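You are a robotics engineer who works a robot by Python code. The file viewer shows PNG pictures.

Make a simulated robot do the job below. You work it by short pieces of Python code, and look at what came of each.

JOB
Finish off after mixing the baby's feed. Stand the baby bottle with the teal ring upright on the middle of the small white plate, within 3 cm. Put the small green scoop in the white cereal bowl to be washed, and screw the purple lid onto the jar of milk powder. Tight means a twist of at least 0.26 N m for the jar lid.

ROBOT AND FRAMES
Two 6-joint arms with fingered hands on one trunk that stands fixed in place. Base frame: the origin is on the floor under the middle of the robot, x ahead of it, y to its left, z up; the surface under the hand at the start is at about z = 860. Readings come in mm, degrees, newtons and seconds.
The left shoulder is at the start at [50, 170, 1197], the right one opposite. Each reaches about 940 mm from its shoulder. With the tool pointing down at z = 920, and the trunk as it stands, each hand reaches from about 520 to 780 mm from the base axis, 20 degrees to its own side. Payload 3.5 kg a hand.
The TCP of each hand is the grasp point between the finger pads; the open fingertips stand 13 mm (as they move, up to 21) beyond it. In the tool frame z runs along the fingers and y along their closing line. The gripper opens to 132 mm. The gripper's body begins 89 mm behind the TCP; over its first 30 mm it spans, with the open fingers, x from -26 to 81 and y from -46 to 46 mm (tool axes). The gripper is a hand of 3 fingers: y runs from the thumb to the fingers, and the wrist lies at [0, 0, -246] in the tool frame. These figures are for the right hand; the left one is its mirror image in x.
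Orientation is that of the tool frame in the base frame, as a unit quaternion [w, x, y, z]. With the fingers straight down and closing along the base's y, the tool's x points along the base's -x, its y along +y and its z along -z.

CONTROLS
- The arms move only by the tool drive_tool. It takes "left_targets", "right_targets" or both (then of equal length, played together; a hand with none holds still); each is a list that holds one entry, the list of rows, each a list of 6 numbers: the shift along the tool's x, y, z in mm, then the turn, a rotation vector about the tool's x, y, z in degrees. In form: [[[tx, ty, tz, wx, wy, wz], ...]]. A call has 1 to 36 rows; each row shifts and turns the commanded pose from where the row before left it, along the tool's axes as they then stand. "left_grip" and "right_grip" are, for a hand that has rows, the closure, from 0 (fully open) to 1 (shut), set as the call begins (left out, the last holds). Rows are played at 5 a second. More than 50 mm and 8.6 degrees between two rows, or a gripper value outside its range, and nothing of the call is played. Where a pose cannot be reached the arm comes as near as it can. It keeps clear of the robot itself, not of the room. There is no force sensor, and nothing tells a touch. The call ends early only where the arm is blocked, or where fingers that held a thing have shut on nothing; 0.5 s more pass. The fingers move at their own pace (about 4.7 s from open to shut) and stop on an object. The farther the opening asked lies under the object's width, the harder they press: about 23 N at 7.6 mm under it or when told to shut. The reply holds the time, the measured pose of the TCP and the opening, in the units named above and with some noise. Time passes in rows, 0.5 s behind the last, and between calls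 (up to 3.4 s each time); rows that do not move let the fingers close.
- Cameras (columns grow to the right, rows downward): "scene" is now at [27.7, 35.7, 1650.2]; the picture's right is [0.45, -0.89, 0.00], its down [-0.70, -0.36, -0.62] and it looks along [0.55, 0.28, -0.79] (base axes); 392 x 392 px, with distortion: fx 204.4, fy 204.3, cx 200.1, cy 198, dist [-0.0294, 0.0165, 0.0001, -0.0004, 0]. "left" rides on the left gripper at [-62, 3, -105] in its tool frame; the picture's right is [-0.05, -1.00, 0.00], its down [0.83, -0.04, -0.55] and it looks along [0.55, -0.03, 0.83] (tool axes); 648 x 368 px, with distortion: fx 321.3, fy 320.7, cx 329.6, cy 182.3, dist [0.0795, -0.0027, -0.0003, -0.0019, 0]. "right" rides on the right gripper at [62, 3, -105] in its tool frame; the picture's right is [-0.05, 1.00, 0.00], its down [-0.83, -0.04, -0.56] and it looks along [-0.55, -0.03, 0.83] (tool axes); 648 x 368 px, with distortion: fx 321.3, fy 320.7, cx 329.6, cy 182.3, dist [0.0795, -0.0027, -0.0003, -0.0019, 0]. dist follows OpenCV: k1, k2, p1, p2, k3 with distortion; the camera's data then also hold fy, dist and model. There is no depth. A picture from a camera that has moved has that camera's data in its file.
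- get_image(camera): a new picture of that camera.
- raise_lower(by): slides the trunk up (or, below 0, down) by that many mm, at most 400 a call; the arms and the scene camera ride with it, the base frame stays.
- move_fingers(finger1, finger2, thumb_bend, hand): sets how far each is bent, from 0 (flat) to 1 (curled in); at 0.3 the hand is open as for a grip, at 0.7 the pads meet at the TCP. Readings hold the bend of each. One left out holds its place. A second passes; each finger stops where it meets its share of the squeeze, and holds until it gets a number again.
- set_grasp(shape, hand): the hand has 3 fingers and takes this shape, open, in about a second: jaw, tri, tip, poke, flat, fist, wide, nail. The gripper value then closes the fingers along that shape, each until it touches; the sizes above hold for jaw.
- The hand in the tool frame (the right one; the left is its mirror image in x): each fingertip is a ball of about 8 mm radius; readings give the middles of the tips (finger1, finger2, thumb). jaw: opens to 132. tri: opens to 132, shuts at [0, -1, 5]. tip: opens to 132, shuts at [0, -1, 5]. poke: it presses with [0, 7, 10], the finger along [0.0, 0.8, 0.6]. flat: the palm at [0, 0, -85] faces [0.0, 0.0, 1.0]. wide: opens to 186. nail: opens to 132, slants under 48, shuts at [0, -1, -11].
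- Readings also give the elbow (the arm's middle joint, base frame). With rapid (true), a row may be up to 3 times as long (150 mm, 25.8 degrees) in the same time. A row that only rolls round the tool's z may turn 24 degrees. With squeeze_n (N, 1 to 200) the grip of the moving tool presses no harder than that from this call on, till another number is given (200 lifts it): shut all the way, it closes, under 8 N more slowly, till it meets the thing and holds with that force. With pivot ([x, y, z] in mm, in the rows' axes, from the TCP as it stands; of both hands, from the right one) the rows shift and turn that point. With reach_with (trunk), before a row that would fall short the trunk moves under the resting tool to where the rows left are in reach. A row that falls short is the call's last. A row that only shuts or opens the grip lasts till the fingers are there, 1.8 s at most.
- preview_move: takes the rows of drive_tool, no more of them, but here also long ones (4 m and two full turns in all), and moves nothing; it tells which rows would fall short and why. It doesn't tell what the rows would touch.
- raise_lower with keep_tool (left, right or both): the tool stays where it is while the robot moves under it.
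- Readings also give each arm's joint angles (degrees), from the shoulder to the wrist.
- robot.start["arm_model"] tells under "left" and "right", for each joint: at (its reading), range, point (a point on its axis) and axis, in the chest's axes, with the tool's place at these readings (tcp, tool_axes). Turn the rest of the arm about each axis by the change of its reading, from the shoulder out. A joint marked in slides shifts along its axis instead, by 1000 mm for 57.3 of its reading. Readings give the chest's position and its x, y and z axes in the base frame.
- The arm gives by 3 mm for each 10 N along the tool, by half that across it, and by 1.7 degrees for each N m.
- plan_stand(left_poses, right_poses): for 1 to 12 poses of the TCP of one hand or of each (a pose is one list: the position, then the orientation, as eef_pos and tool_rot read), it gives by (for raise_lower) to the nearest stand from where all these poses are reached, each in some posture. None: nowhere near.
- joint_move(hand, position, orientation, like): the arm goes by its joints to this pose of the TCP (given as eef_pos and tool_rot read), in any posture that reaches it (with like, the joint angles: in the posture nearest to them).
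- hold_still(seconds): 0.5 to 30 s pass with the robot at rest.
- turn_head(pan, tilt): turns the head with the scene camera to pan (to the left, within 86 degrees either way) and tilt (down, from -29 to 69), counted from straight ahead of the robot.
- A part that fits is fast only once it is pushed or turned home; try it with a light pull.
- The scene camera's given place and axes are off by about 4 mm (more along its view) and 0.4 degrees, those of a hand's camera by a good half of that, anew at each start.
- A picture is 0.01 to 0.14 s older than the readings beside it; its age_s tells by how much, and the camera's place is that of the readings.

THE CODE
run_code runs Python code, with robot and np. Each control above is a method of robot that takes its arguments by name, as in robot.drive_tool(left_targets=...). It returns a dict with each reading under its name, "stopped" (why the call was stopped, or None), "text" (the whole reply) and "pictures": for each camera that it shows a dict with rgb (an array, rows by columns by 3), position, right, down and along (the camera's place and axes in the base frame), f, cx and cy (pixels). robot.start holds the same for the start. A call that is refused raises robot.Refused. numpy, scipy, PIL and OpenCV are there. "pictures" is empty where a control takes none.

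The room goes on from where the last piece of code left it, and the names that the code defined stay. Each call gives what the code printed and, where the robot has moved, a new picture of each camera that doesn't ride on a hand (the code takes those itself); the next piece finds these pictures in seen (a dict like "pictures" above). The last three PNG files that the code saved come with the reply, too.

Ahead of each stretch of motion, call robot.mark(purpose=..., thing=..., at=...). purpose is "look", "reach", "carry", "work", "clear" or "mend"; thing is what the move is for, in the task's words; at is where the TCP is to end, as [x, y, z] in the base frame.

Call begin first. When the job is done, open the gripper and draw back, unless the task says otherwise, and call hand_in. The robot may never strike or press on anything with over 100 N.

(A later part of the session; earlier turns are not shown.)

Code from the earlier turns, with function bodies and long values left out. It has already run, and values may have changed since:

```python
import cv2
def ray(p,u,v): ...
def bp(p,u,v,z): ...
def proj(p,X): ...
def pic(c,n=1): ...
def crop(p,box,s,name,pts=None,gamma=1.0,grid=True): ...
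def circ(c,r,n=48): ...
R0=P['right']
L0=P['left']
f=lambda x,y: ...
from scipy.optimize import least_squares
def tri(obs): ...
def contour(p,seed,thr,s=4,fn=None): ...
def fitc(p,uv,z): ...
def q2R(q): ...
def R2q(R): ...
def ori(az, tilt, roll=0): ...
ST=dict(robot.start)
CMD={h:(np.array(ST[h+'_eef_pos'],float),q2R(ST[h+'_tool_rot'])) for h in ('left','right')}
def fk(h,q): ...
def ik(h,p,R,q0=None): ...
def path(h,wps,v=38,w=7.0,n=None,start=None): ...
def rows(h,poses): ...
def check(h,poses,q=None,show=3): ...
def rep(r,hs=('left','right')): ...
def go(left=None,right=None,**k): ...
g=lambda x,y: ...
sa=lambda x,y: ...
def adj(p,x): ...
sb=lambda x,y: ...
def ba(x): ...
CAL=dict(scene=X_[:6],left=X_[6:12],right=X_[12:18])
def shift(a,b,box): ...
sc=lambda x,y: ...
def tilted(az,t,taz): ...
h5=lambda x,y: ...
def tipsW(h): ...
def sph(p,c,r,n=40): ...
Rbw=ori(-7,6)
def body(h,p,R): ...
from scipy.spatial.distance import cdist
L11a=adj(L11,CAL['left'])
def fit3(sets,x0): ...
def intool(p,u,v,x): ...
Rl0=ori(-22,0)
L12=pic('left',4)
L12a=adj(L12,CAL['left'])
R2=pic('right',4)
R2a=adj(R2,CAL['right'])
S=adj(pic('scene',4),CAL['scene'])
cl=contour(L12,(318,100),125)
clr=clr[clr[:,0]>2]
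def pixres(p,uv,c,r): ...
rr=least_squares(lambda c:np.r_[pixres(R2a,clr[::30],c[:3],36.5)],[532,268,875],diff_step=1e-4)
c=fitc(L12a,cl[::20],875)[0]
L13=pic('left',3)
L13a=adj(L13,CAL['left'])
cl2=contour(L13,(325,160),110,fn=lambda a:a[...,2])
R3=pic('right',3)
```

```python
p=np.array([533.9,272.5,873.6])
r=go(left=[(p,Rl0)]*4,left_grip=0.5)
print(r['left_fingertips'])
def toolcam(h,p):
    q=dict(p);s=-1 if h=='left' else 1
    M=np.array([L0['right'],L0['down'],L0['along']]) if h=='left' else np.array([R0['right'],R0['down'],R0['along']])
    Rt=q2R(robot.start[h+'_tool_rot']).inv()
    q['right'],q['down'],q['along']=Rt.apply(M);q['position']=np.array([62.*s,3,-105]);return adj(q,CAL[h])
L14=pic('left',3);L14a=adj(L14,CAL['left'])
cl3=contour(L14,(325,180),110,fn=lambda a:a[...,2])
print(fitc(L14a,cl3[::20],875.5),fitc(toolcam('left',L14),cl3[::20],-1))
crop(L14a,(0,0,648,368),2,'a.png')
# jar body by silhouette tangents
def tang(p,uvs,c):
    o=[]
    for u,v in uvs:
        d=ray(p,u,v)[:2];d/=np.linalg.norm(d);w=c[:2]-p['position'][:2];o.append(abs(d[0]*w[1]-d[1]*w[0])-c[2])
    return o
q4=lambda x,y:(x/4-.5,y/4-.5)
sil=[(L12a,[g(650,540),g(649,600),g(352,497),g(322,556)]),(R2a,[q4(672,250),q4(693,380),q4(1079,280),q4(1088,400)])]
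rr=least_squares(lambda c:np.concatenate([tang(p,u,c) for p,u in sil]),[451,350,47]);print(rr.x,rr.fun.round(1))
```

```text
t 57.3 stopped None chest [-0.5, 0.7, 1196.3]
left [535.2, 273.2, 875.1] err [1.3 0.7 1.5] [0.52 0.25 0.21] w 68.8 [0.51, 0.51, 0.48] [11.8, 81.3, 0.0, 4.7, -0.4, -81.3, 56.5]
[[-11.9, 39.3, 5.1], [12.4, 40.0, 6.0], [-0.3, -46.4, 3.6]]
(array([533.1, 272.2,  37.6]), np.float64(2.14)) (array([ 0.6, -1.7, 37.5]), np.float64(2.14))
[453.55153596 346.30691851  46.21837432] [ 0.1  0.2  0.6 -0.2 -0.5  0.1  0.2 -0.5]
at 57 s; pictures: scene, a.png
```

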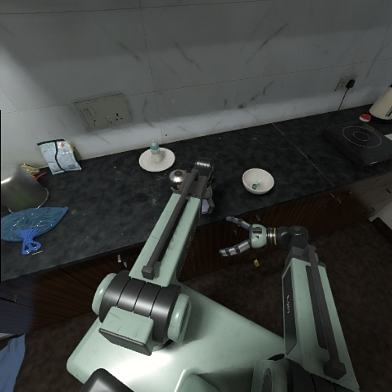

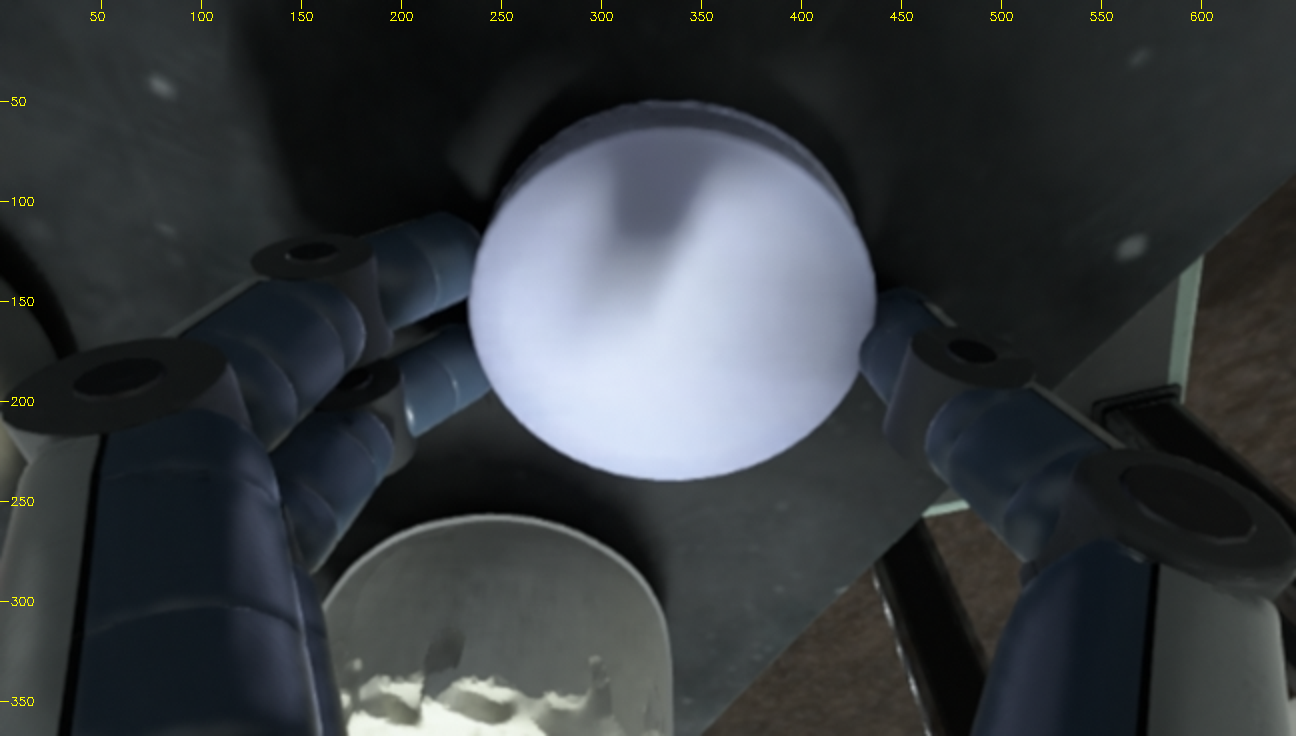

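```python
JC=np.array([453.5,346.5])
Rj=ori(60,70);J=np.r_[JC,898.]+Rj.apply([0,2,-1.5])
Rl1=ori(97,0)
plL=path('left',[([532,275,960],ori(-8,0)),([510,296,1015],ori(28,0)),([*JC,1022],Rl1)],v=30,w=7.8)
plR=path('right',[([410,190,928],ori(90,70)),([424,280,908],ori(74,70)),(J,Rj)],v=20,n=len(plL)+3)
check('left',plL,show=4);check('right',plR,show=4)
def clr_(p,R):
    cam=R.apply([[81,18,-89],[81,-18,-89],[95,18,-125],[95,-18,-125]])+p
    dc=min(max((680-c[0]-c[1])/1.414,c[2]-860) for c in cam)
    fg=R.apply([[12,74,5],[-12,74,5],[0,-75,4],[12,68,-20],[0,-68,-20],[12,56,-50],[0,-56,-50]])+p
    return round(dc),round((np.linalg.norm(fg[:,:2]-JC,axis=1)-46-9).min())
print([clr_(*x) for x in plR])
def handpts(p,R,w): return R.apply([[x,y,z] for x in (-12,12) for y,z in ((w,5),(w+14,-18),(62,-48),(38,-85),(0,-90))]+[[0,-y,z] for y,z in ((w,5),(w+12,-18),(62,-48),(38,-85))])+p
print([int(cdist(handpts(*plL[min(i,len(plL)-1)],43),handpts(*plR[i],68)).min()) for i in range(len(plR))])
plL+=[plL[-1]]*3
print(robot.preview_move(left_targets=[rows('left',plL)],right_targets=[rows('right',plR)])['text'])
```

```text
0 [534. 273. 884.] [ 12.   82.3  -0.    4.6   0.  -82.3  57.4]  
4 [530. 277. 977.] [ 12.6  93.    0.    4.2   0.  -93.   76.9]  
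8 [ 509.  297. 1015.] [ 15.5  97.7   0.    3.5   0.  -97.7 104. ]  
12 [ 486.  317. 1020.] [ 18.7  98.5   0.    2.7   0.  -98.5 130.8]  
16 [ 461.  340. 1022.] [ 22.6  99.1   0.    1.8   0.  -99.1 156.9]  
18 [ 453.  346. 1022.] [ 23.6  99.2   0.    1.5   0.  -99.2 163.4]  
0 [402. 112. 944.] [  -7.9   67.7   -0.     1.3 -110.6   87.3  -22.8]  
4 [406. 157. 935.] [ -14.3   65.6   -0.     0.6 -105.3   74.4  -20.8]  
8 [412. 205. 925.] [-22.3  63.6   0.    0.2 -98.7  59.5 -19.5]  
12 [419. 254. 913.] [-31.3  62.2  -0.    0.5 -90.6  43.8 -19.6]  
16 [430. 301. 905.] [-40.2  62.1  -0.    1.4 -80.2  27.9 -22. ]  
20 [449. 343. 899.] [-47.4  63.2  -0.    3.1 -63.8  14.  -31.6]  
21 [451. 346. 899.] [-47.9  63.3  -0.    3.3 -61.6  12.9 -33.3]  
[(161, 160), (157, 153), (151, 144), (145, 135), (139, 126), (133, 117), (127, 108), (121, 99), (115, 90), (108, 81), (102, 73), (95, 64), (88, 56), (81, 48), (73, 41), (66, 34), (58, 29), (49, 24), (40, 21), (30, 19), (23, 15), (20, 14)]
[94, 89, 89, 91, 94, 99, 105, 111, 113, 115, 117, 119, 121, 122, 122, 116, 112, 105, 100, 95, 91, 89]
right hand would fall short: row 19, 20, 21, 22 (row 19: the arm would meet the robot's body; short by 6.0 mm and 1.0 degrees; the last pose is in reach with the trunk moved by -50.0 mm; with reach_with the robot looks for a place from which the rows are in reach)
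left fingertips at the last pose, as now bent (base frame): [[413.0, 353.0, 1018.0], [416.0, 329.0, 1018.0], [500.0, 351.0, 1019.0]]
right fingertips at the last pose, as now bent (base frame): [[387.0, 384.0, 886.0], [391.0, 391.0, 908.0], [518.0, 312.0, 897.0]]
at 57 s; pictures: scene
```

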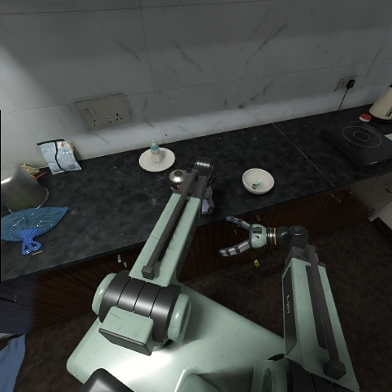

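```python
for az,tl in ((68,68),(72,68),(76,68),(72,66),(80,67)):
    Rj=ori(az,tl);J=np.r_[JC,899.]+Rj.apply([0,2,-1.5])
    plR=path('right',[([414,190,928],ori(104-(104-az)/3,69)),([432,280,908],ori(104-(104-az)*.72,tl)),(J,Rj)],v=20,n=len(plL))
    print(az,tl,np.min([clr_(*x) for x in plR],0),ik('right',J,Rj,[-45,63,0,3,-70,20,-25]).round(1),robot.preview_move(left_targets=[rows('left',plL)],right_targets=[rows('right',plR)])['text'].split('\n')[0])
    print('  hands',min(cdist(handpts(np.r_[JC,960],ori(a,0),50),handpts(J,Rj,54)).min() for a in range(0,360,10)))
```

```text
68 68 [14 14] [-43.9  64.9  -0.    3.7 -87.2  22.2 -12.6] every row is in reach
  hands 30.826009549242386
72 68 [10 14] [-42.1  65.3   0.    4.1 -90.6  27.5 -11.5] every row is in reach
  hands 30.999683193112133
76 68 [ 5 14] [-40.3  65.7  -0.    4.5 -93.4  32.8 -11. ] every row is in reach
  hands 30.84963973285536
72 66 [11 14] [-42.3  66.3   0.    4.  -96.8  27.1  -5.5] every row is in reach
  hands 28.600180303963946
80 67 [ 0 14] [-38.9  66.6  -0.    5.  -97.9  37.6  -8.9] every row is in reach
  hands 29.697714040498255
at 57 s; pictures: scene
```

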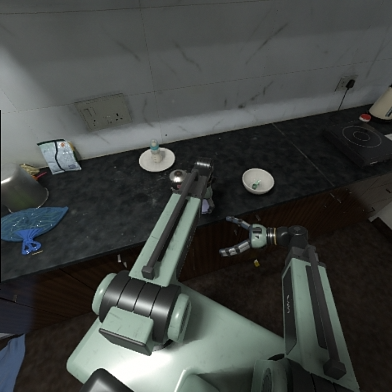

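```python
az,tl=68,69.5
Rj=ori(az,tl);J=np.r_[JC,897.]+Rj.apply([0,2,-1.5])
plR=path('right',[([414,190,928],ori(104-(104-az)/3,70)),([432,280,908],ori(104-(104-az)*.72,tl)),(J,Rj)],v=20,n=len(plL))
t=robot.preview_move(left_targets=[rows('left',plL)],right_targets=[rows('right',plR)])['text'];print(t,np.min([clr_(*x) for x in plR],0))
if t.startswith('every row'):
    robot.mark(purpose='carry',thing='purple lid',at=[453.5,346.5,965])
    r=go(left=plL,right=plR,right_grip=0.05)
    L15=pic('left',4);L15a=adj(L15,CAL['left']); crop(L15,(0,0,648,368),2,'a.png')
    R4=pic('right',3);R4a=adj(R4,CAL['right']); crop(R4,(0,0,648,368),2,'b.png')
```

```text
every row is in reach
left fingertips at the last pose, as now bent (base frame): [[413.0, 353.0, 1018.0], [416.0, 329.0, 1018.0], [500.0, 351.0, 1019.0]]
right fingertips at the last pose, as now bent (base frame): [[382.0, 374.0, 884.0], [386.0, 382.0, 907.0], [522.0, 321.0, 896.0]] [13 14]
t 62.8 stopped None chest [0.2, 1.4, 1196.2]
left [454.1, 346.8, 1023.3] err [0.6 0.3 1.3] [ 0.25 -0.07 -0.03] w 68.4 [0.51, 0.51, 0.48] [23.5, 99.4, 0.0, 1.5, -0.2, -99.2, 163.5]
right [450.6, 345.8, 897.0] err [-0.5 -0.1 -0.5] [-0.15  0.25  0.24] w 125.6 [0.32, 0.32, 0.32] [-43.6, 64.1, 0.0, 3.7, -82.1, 23.2, -17.6]
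at 63 s; pictures: scene, a.png, b.png
```

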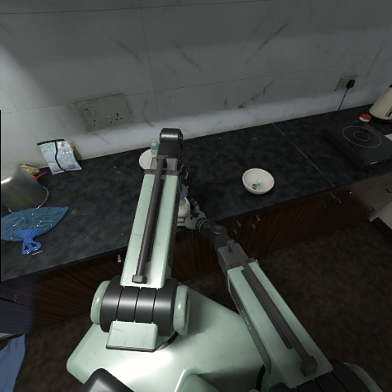

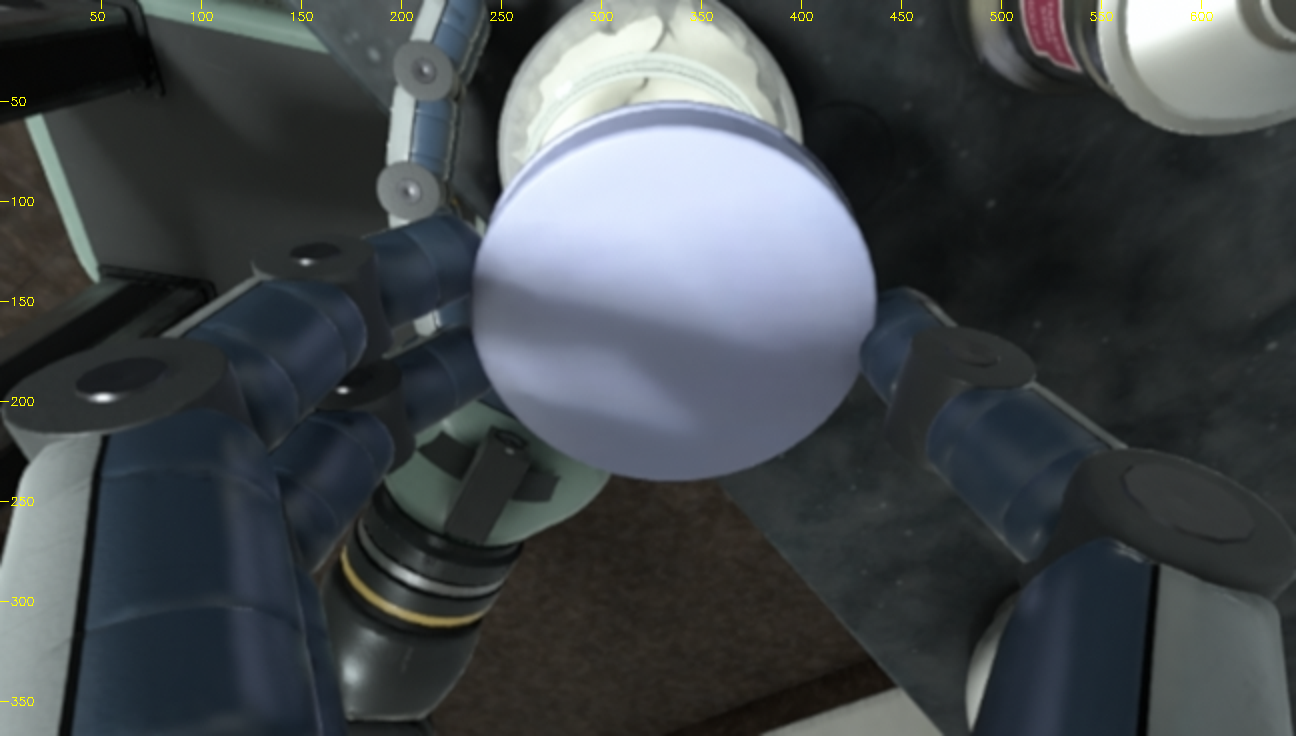

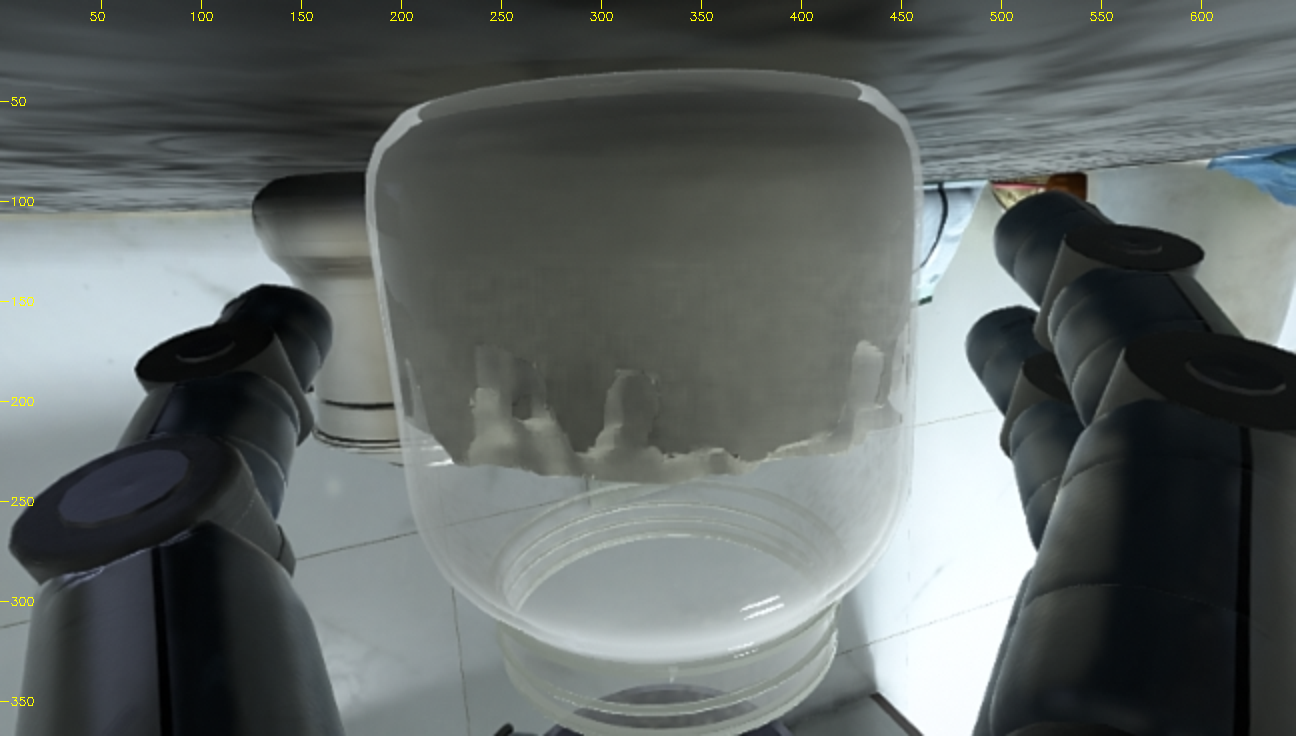

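```python
silR=(R4a,[g(366,200),g(384,330),g(404,470),g(923,200),g(919,320),g(912,470)])
rr=least_squares(lambda c:tang(*silR,np.r_[c,46.2]),[451,350]);print(rr.x,rr.fun.round(1),Rj.inv().apply(np.r_[rr.x,896]-ST['right_eef_pos']))
rr=least_squares(lambda c:np.concatenate([tang(p,u,c) for p,u in sil+[silR]]),[451,350,47]);print(rr.x,rr.fun.round(1))
off=Rj.inv().apply(np.r_[rr.x[:2],896]-ST['right_eef_pos'])
if abs(off[1]+1.5)<3 and -4<off[2]<6:
    robot.mark(purpose='reach',thing='jar of milk powder',at=J.tolist())
    r=go(right=[CMD['right']]*5,right_grip=1-82/132)
    print(r['right_fingertips'])
    L16=pic('left',6);L16a=adj(L16,CAL['left']); crop(L16,(220,0,450,130),6,'a.png',gamma=1.6)
    R5=pic('right',4);R5a=adj(R5,CAL['right']); crop(R5,(0,0,648,368),2,'b.png')
    print(shift(R4,R5,(225,165,340,245)),shift(L15,L16,(270,16,380,48)))
```

```text
[451.52214792 344.48485065] [-0.3  0.1  0.2 -0.1  0.2 -0. ] [ 1.24273332 -1.34766428 -0.4683903 ]
[452.94228832 346.74889496  46.71665475] [-0.2 -0.1  0.3 -0.5 -0.3  0.2 -0.9 -1.6 -0.2  0.2  0.4  0.7  1.   0.8]
t 65.0 stopped None chest [0.1, 1.4, 1196.2]
right [450.4, 345.8, 896.9] err [-0.7 -0.1 -0.6] [-0.15  0.25  0.24] w 83.4 [0.45, 0.46, 0.43] [-43.6, 64.1, 0.0, 3.7, -82.1, 23.3, -17.6]
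[[12.3, 49.1, 5.3], [-11.8, 47.8, 4.9], [0.0, -56.4, 3.7]]
(array([-14.  ,   0.25]), 0.94) (array([4. , 2.5]), 0.97)
at 65 s; pictures: scene, a.png, b.png
```

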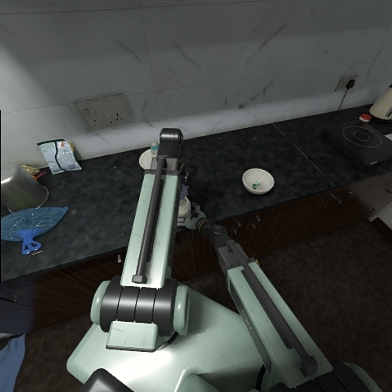

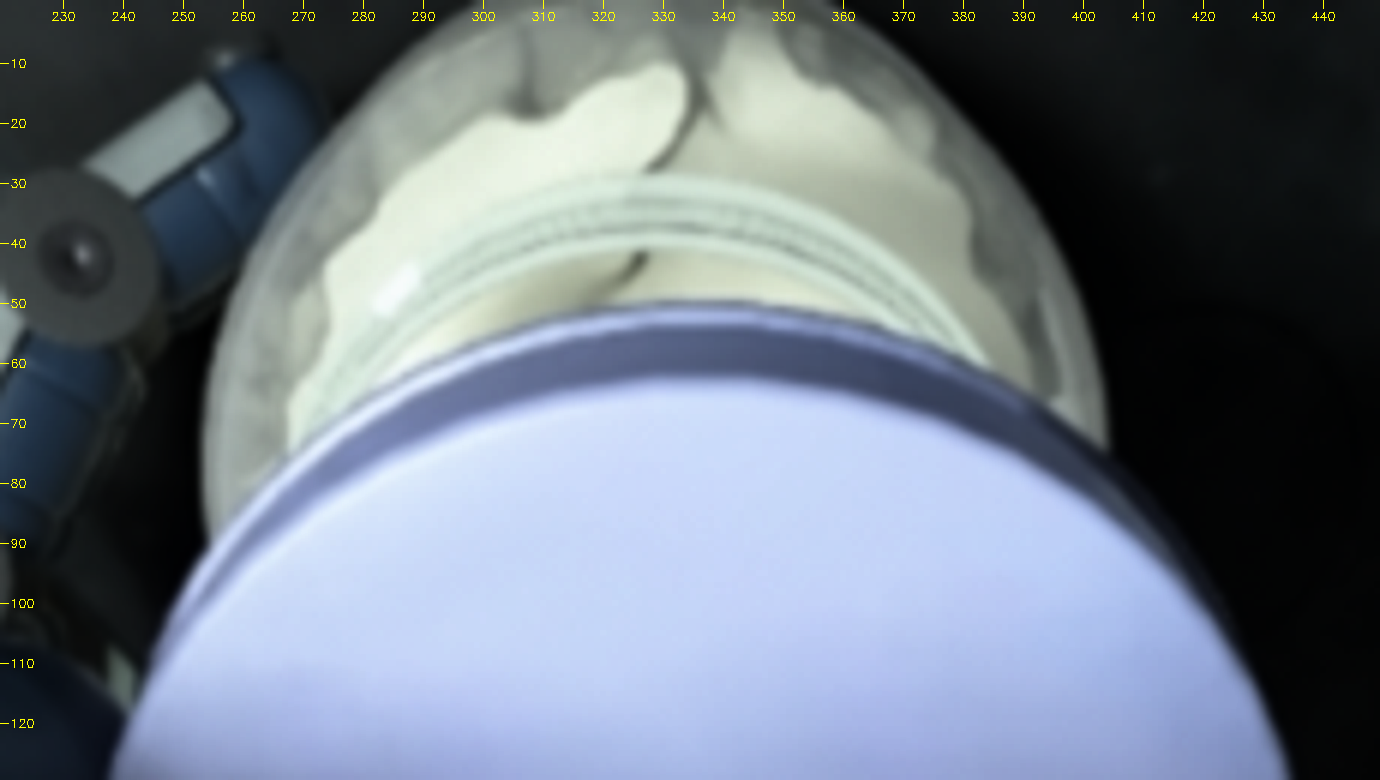

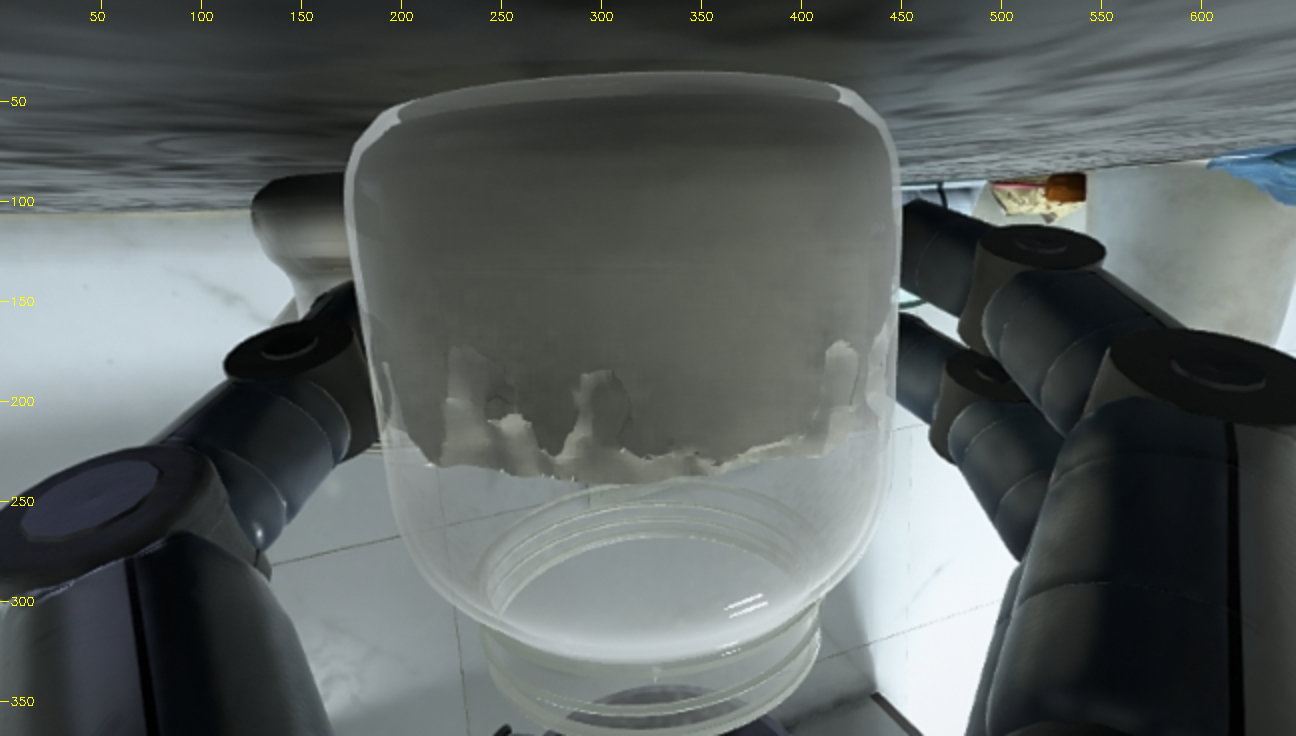

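```python
k6=lambda x,y:(220+x/6-.5,y/6-.5)
inner=[k6(*a) for a in [(420,347),(470,305),(540,268),(600,252),(660,246),(730,252),(800,274),(860,305)]]
outer=[k6(*a) for a in [(340,345),(420,264),(500,210),(580,182),(660,173),(740,182),(820,211),(900,262),(975,345)]]
for z in (957,960,963):print('inner',z,fitc(L16a,inner,z))
for z in (942,946):print('outer',z,fitc(L16a,outer,z))
body_=[k6(*a) for a in [(208,535),(202,460),(215,365),(250,285),(1108,440),(1090,335),(1055,255)]]
print('body',fitc(L16a,body_,925))
print('R5',least_squares(lambda c:tang(R5a,[g(344,200),g(363,330),g(385,470),g(902,200),g(899,320),g(893,470)],np.r_[c,46.5]),[451,350]).x)
TC=toolcam('left',L16)
cl4=contour(L16,(345,110),0,fn=lambda a:np.minimum(a[...,2]-a[...,1]-8,a[...,0]-60))
# lid top edge by radial gradient
def edgefit(p,c,r,ang,span=2.5,pol=0):
    G=cv2.GaussianBlur(p['rgb'].astype(np.float32).mean(2),(0,0),.6);o=[]
    from scipy.ndimage import map_coordinates
    rs=np.linspace(r-span,r+span,61)
    for a in np.radians(ang):
        uv=proj(p,np.array(c)+np.outer(rs,[np.cos(a),np.sin(a),0]));v=map_coordinates(G,[uv[:,1],uv[:,0]],order=3);d=np.gradient(v)
        i=np.argmax(np.abs(d) if pol==0 else pol*d);o.append(uv[i])
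    return np.array(o)
ang=np.r_[np.arange(-60,61,10),np.arange(110,251,10)]
for nm,LL in (('table',L14),('now',L16)):
    T_=toolcam('left',LL);e=edgefit(T_,[0,-2.3,-.5],36.8,ang,pol=-1);print(nm,fitc(T_,e,-.5))
crop(L16a,(220,0,450,130),6,'a.png',gamma=1.6,pts=np.vstack([circ([456,345,960],32),circ([456,345,944],36),circ([456,345,925],46.5)]))
crop(R5a,(220,220,440,368),6,'b.png',gamma=1.6,pts=np.vstack([circ([455,344,960],33.5),circ([455,344,944],36)]))
crop(R2a,(170,105,290,160),10,'c.png',gamma=1.6,pts=np.vstack([circ([453,346.5,960],33.5),circ([453,346.5,944],36)]))
```

```text
inner 957 (array([454.9, 349. ,  30.7]), np.float64(0.04))
inner 960 (array([454.7, 350. ,  30.1]), np.float64(0.03))
inner 963 (array([454.5, 351.1,  29.6]), np.float64(0.03))
outer 942 (array([455. , 346.2,  36.3]), np.float64(0.13))
outer 946 (array([454.7, 347.5,  35.5]), np.float64(0.13))
body (array([455. , 345.4,  46.8]), np.float64(0.2))
R5 [454.58596739 344.00787242]
table (array([ 0.5, -2.4, 37.6]), np.float64(0.29))
now (array([ 0.5, -2.4, 37.7]), np.float64(0.28))
at 65 s; pictures: a.png, b.png, c.png
```

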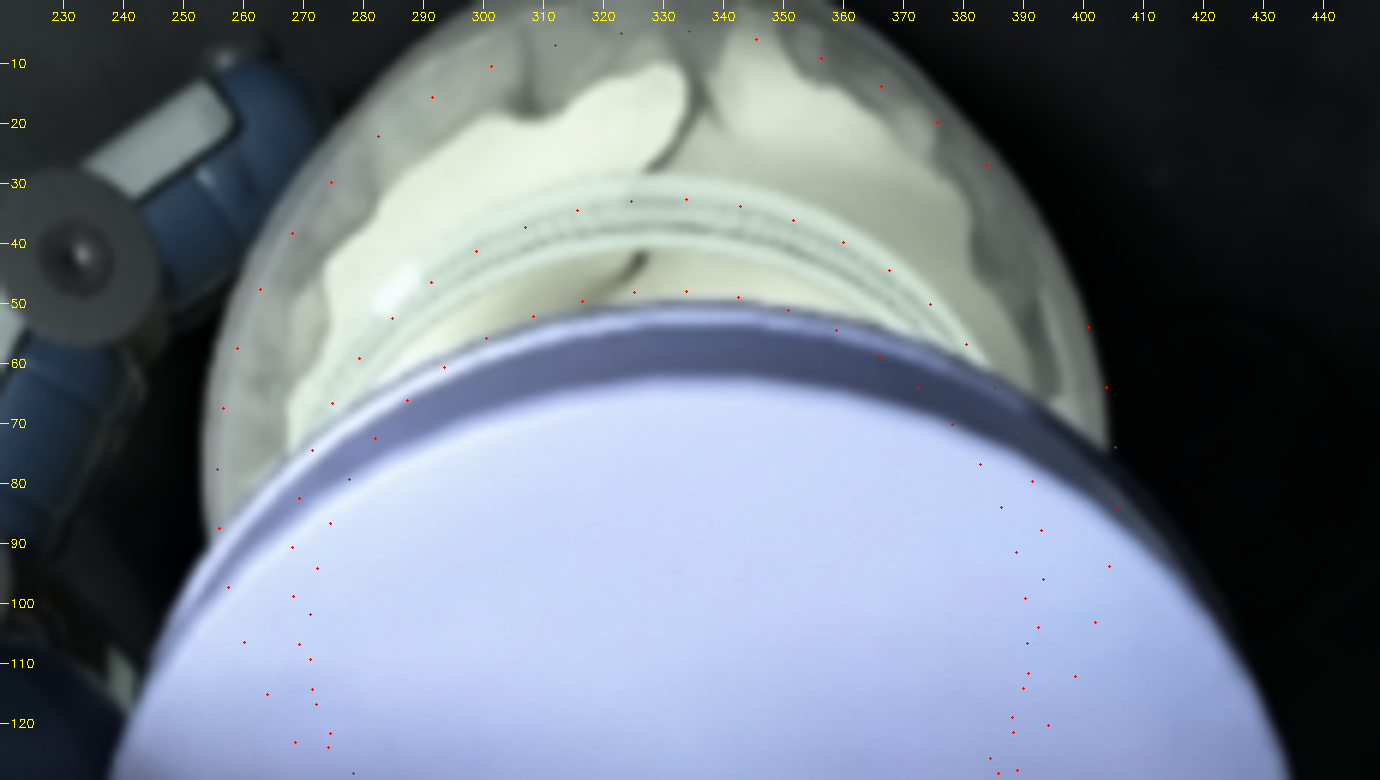

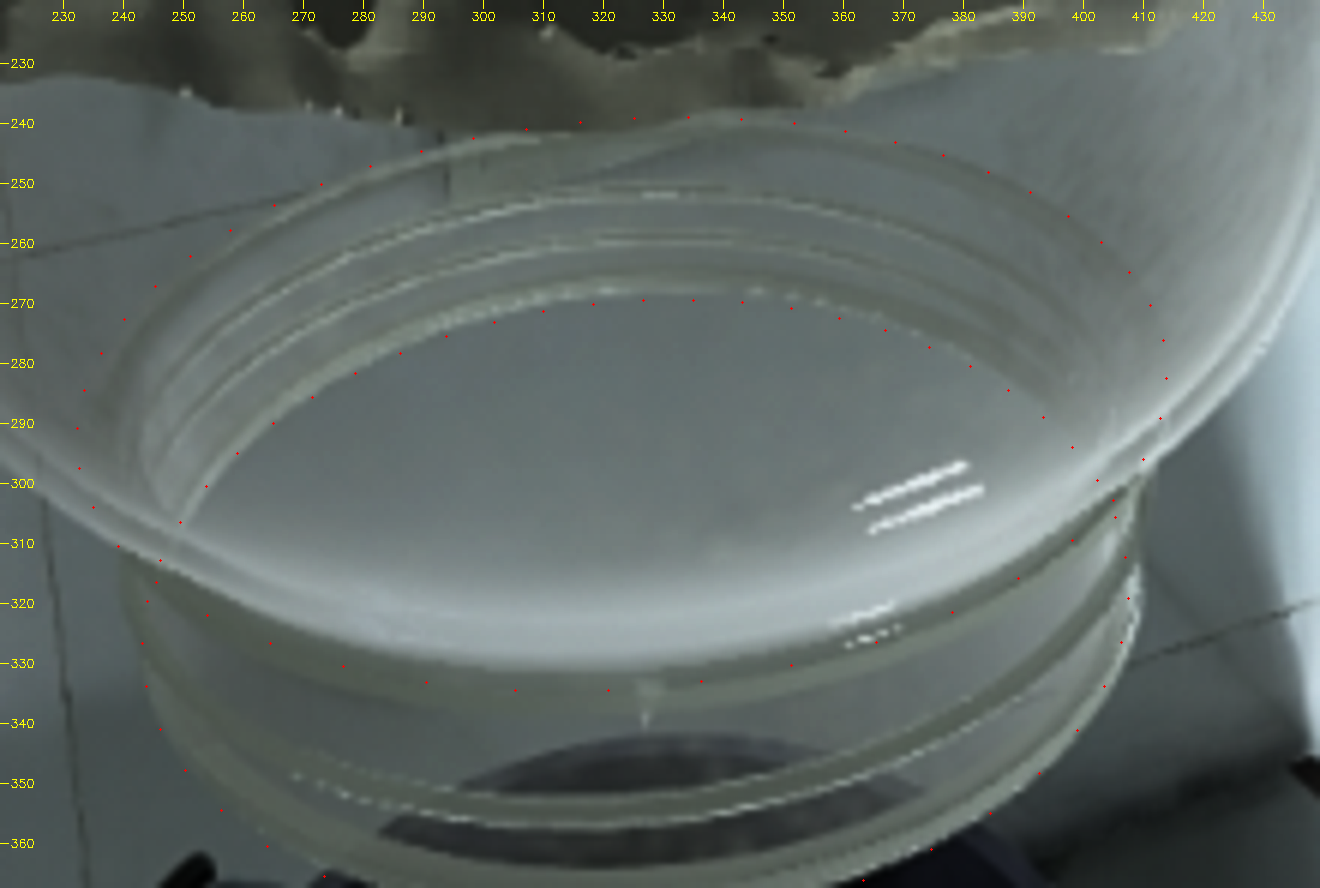

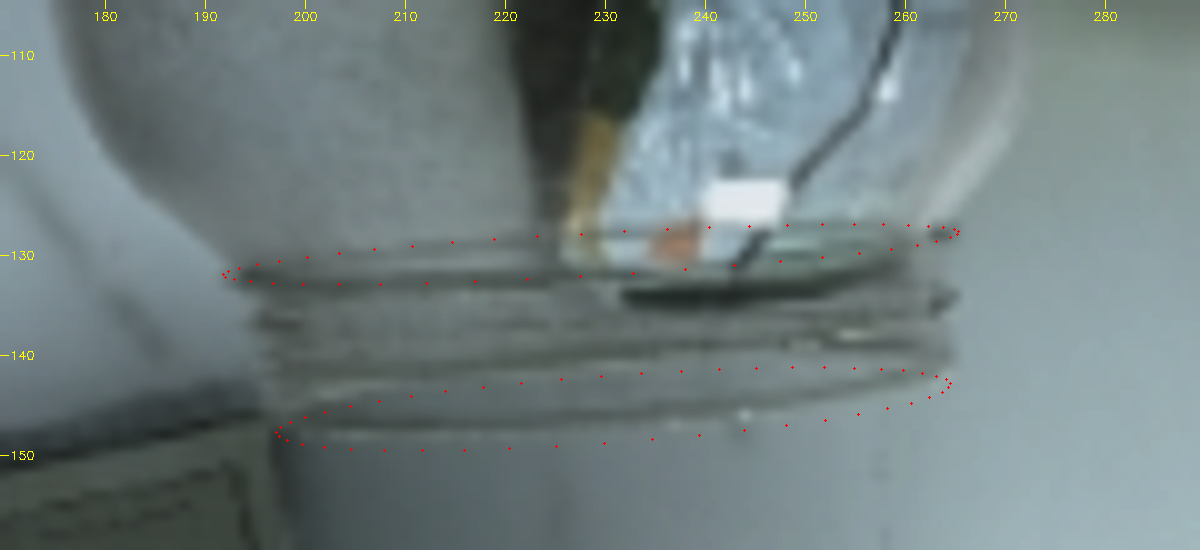

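```python
LO=np.array([0.2,-2.4,0]);JM=np.array([454.4,345.3])
def lidpose(az,z):
    R=ori(az,0);return (np.r_[JM,z]-R.apply(LO),R)
robot.mark(purpose='carry',thing='purple lid',at=[452,345,963])
r=go(left=path('left',[lidpose(100,977)],v=13))
L17=pic('left',5);L17a=adj(L17,CAL['left']); crop(L17a,(200,0,470,260),4,'a.png',gamma=1.2,pts=circ([455,345.5,925],46.7))
R6=pic('right',4);R6a=adj(R6,CAL['right']); crop(R6,(190,220,470,368),5,'b.png',gamma=1.2)
```

```text
t 66.7 stopped None chest [0.2, 1.4, 1196.2]
left [451.4, 344.8, 978.1] err [-0.6 -0.3  1.1] [ 0.16  0.01 -0.18] w 68.4 [0.51, 0.51, 0.48] [23.3, 93.7, 0.0, 1.1, -0.1, -93.6, 166.5]
at 67 s; pictures: scene, a.png, b.png
```

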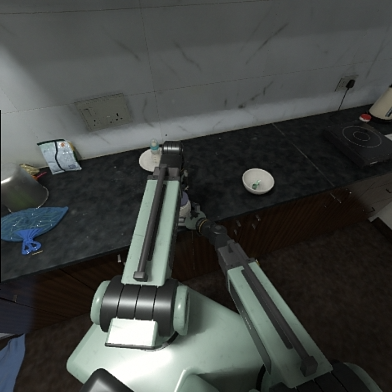

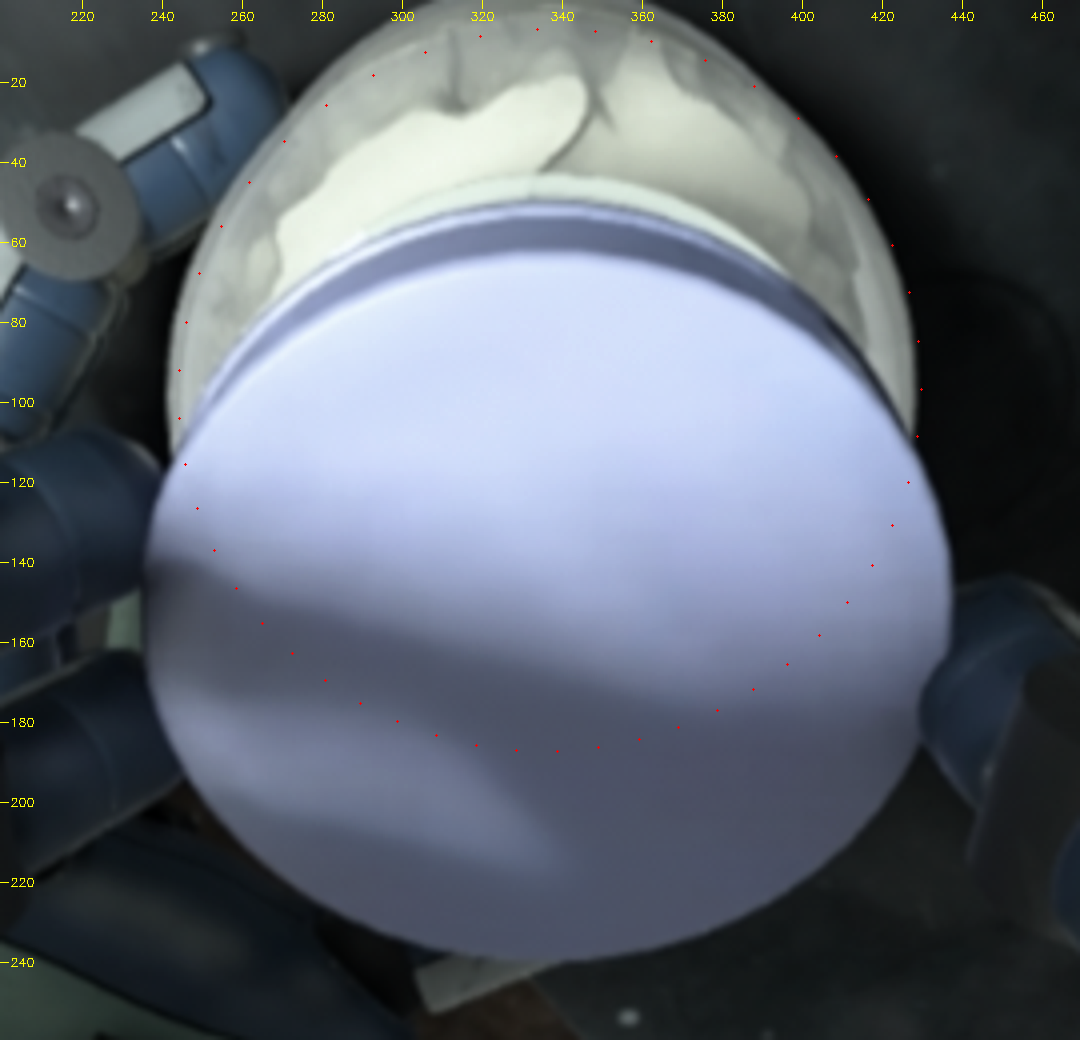

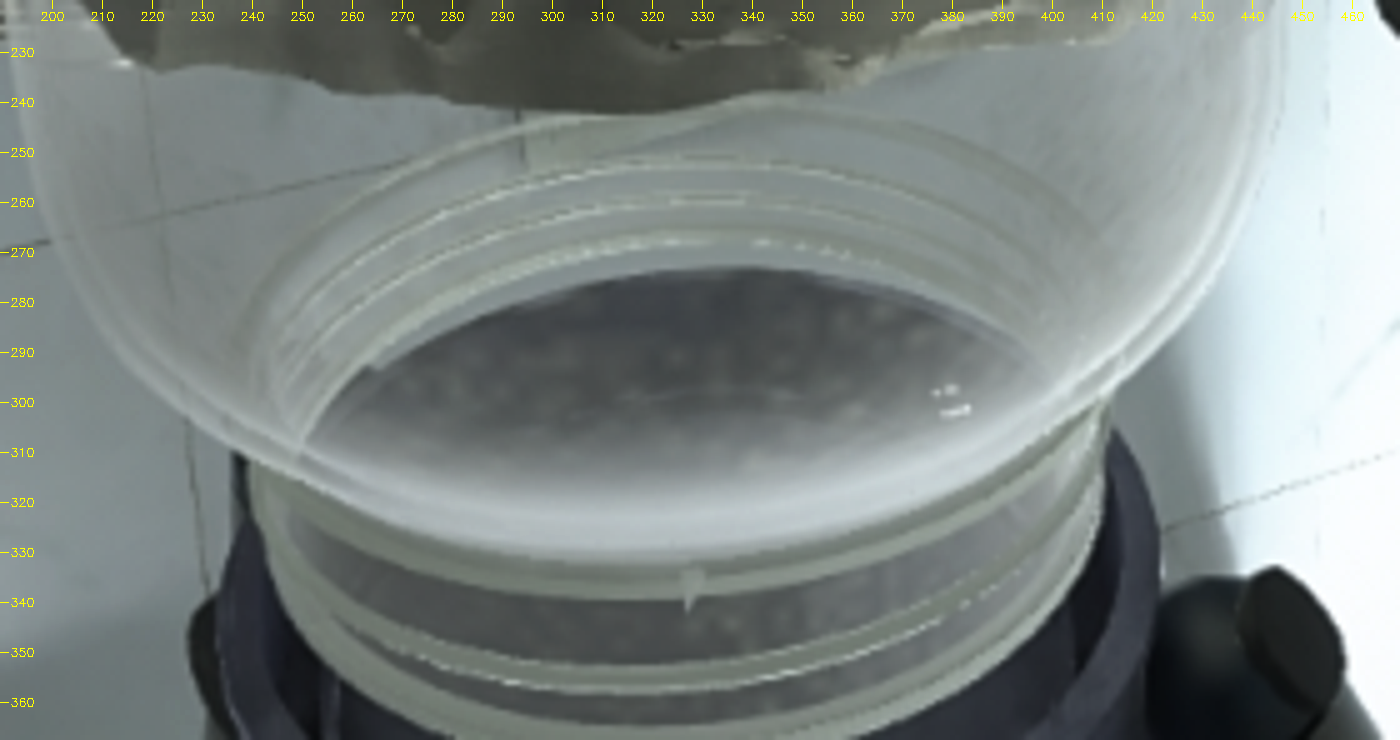

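```python
k4=lambda x,y:(200+x/4-.5,y/4-.5)
o17=[k4(*a) for a in [(390,213),(450,186),(540,172),(620,180),(700,208),(750,240)]]
print(fit3([(L16a,outer),(L17a,o17)],[455,345,943,36]))
for z in (941,943.5):print(least_squares(lambda c:[np.linalg.norm(bp(L17a,u,v,z)[:2]-c)-36 for u,v in o17],[455,345]).x)
e=edgefit(toolcam('left',L17),[0,-2.3,-.5],36.8,ang,pol=-1);print('lid',fitc(L17a,e,979.3),L17a['position'])
JM=np.array([454.8,346.0])
r=go(left=path('left',[lidpose(100,965)],v=5))
R7=pic('right',4); crop(R7,(190,220,470,368),5,'b.png',gamma=1.0)
L18=pic('left',3);crop(L18,(200,0,470,260),4,'a.png',gamma=1.2)
T_=toolcam('left',L18);print(fitc(T_,edgefit(T_,[0,-2.3,-.5],36.8,ang,pol=-1),-.5))
```

```text
(array([453.9, 350.2, 955.4,  33.9]), np.float64(0.36))
[454.29102529 345.34643521]
[454.09243752 345.73139852]
lid (array([453.6, 345.3,  37.3]), np.float64(0.14)) [ 437.29818593  405.31977746 1082.41924985]
t 68.1 stopped None chest [0.2, 1.4, 1196.2]
left [452.3, 344.6, 966.8] err [-0.1 -1.2  1.8] [-0.   -0.   -0.18] w 68.4 [0.51, 0.51, 0.48] [23.4, 92.1, 0.0, 1.1, -0.1, -92.0, 166.3]
(array([ 0.6, -2.4, 37.7]), np.float64(0.38))
at 68 s; pictures: scene, b.png, a.png
```

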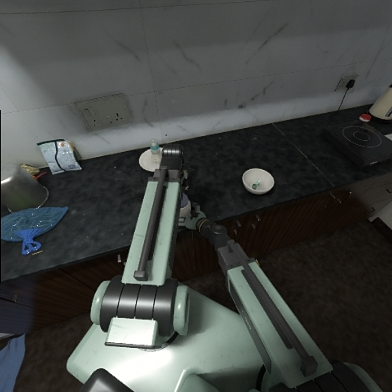

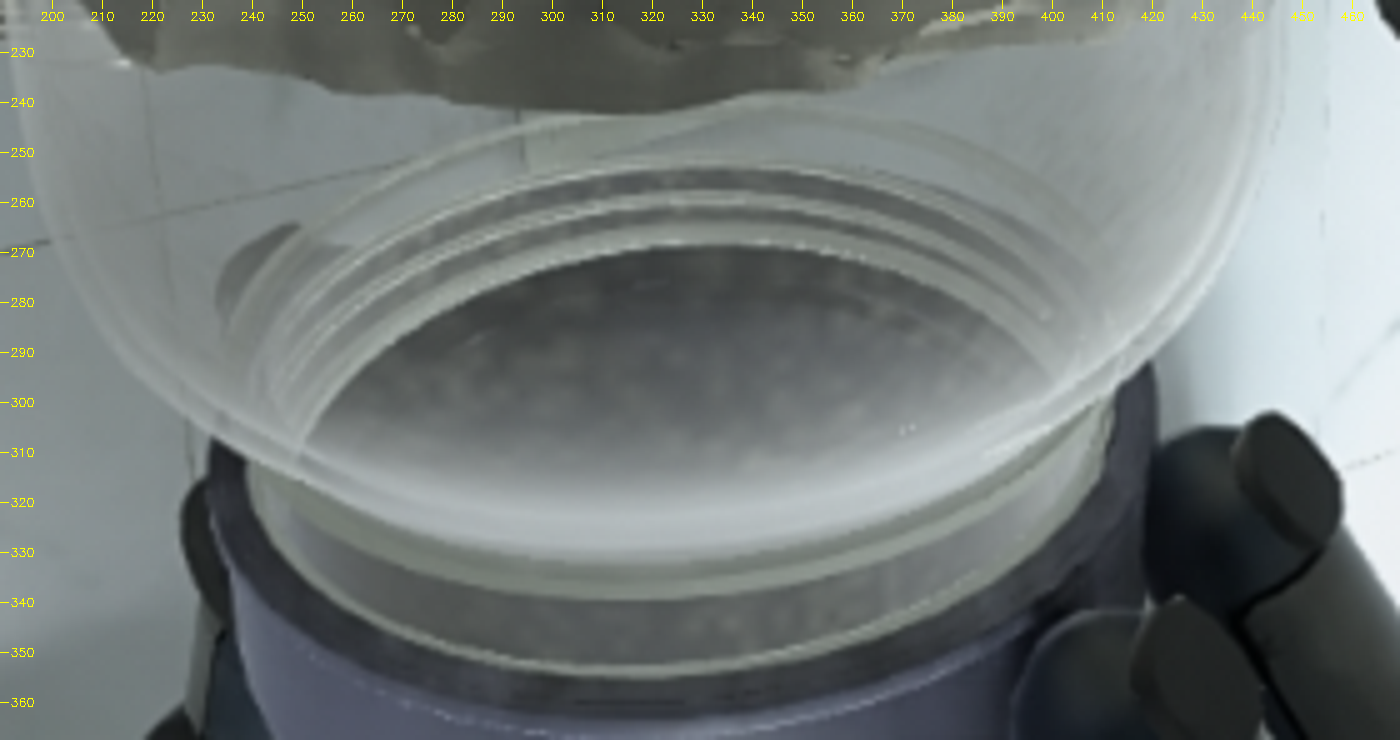

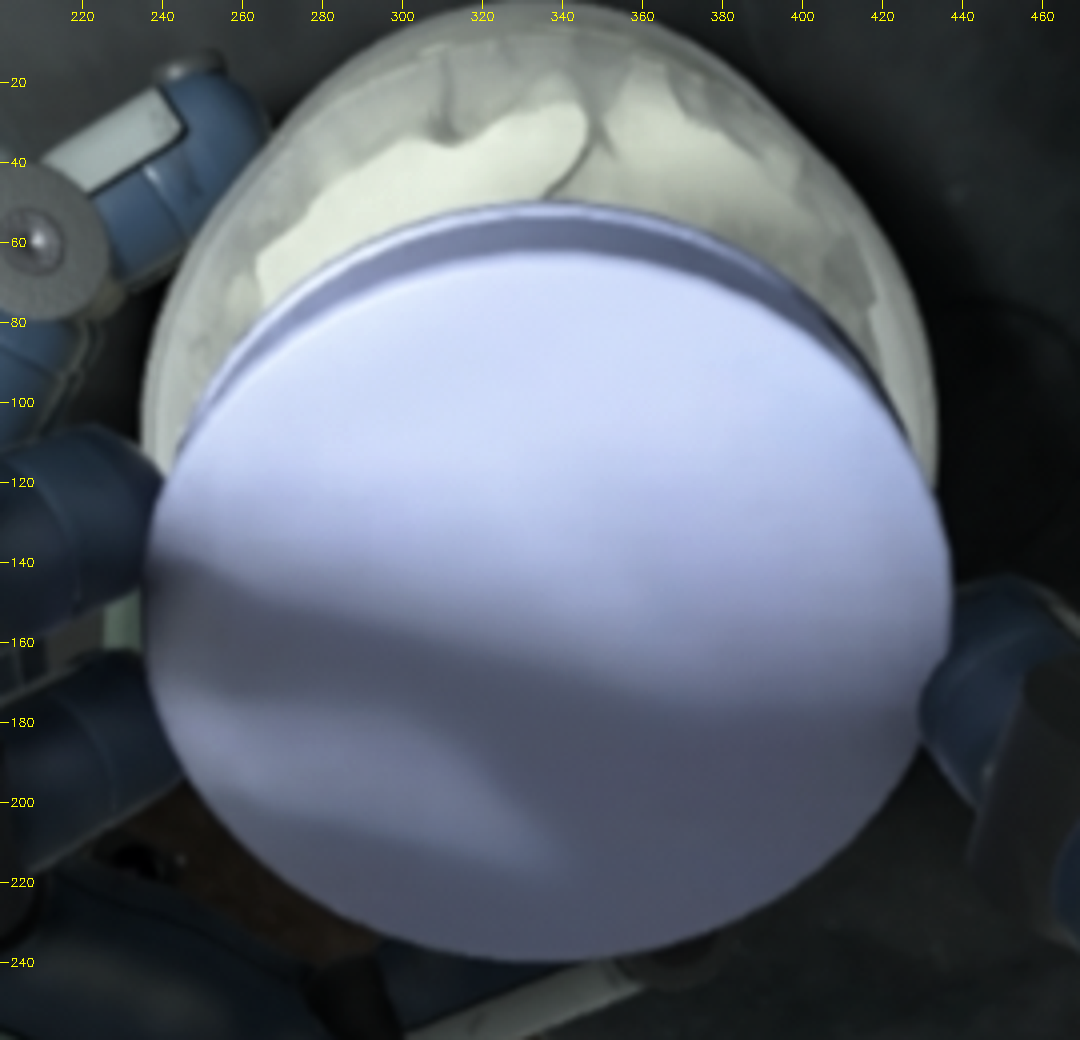

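```python
robot.mark(purpose='work',thing='purple lid',at=[455,346,960])
pl=[lidpose(100,963.5),lidpose(100,962)]+[lidpose(100-a,962-a/120) for a in (3,9,17,25,33,41,49,57,65,73,81,88)]
r=go(left=pl);AZ=12
def look(tag=''):
    global Rn,Ln
    Rn=pic('right',4); crop(Rn,(170,150,490,368),4,'b.png',gamma=1.0)
    Ln=pic('left',3);crop(Ln,(0,0,648,368),2,'a.png')
    T_=toolcam('left',Ln);print('lid in hand',fitc(T_,edgefit(T_,[0,-2.3,-.5],36.8,ang,pol=-1),-.5),'jar shift',shift(R5,Rn,(215,165,330,245)),ST['left_fingertips'],ST['right_eef_pos'],ST['right_joint angles'])
look()
```

```text
t 71.5 stopped None chest [-0.1, 1.3, 1196.2]
left [453.4, 347.2, 962.6] err [-1.1 -1.2  1.3] [0.46 0.05 0.06] w 68.5 [0.51, 0.51, 0.48] [23.4, 91.7, 0.0, 1.3, -0.5, -91.6, 78.7]
lid in hand (array([ 0.2, -2.2, 38.7]), np.float64(0.62)) jar shift (array([-1.  ,  0.25]), 0.96) [[-11.9, 39.3, 5.1], [12.4, 40.0, 6.0], [-0.3, -46.4, 3.6]] [450.6, 345.7, 896.9] [-43.6, 64.1, 0.0, 3.7, -82.1, 23.2, -17.6]
at 71 s; pictures: scene, b.png, a.png
```

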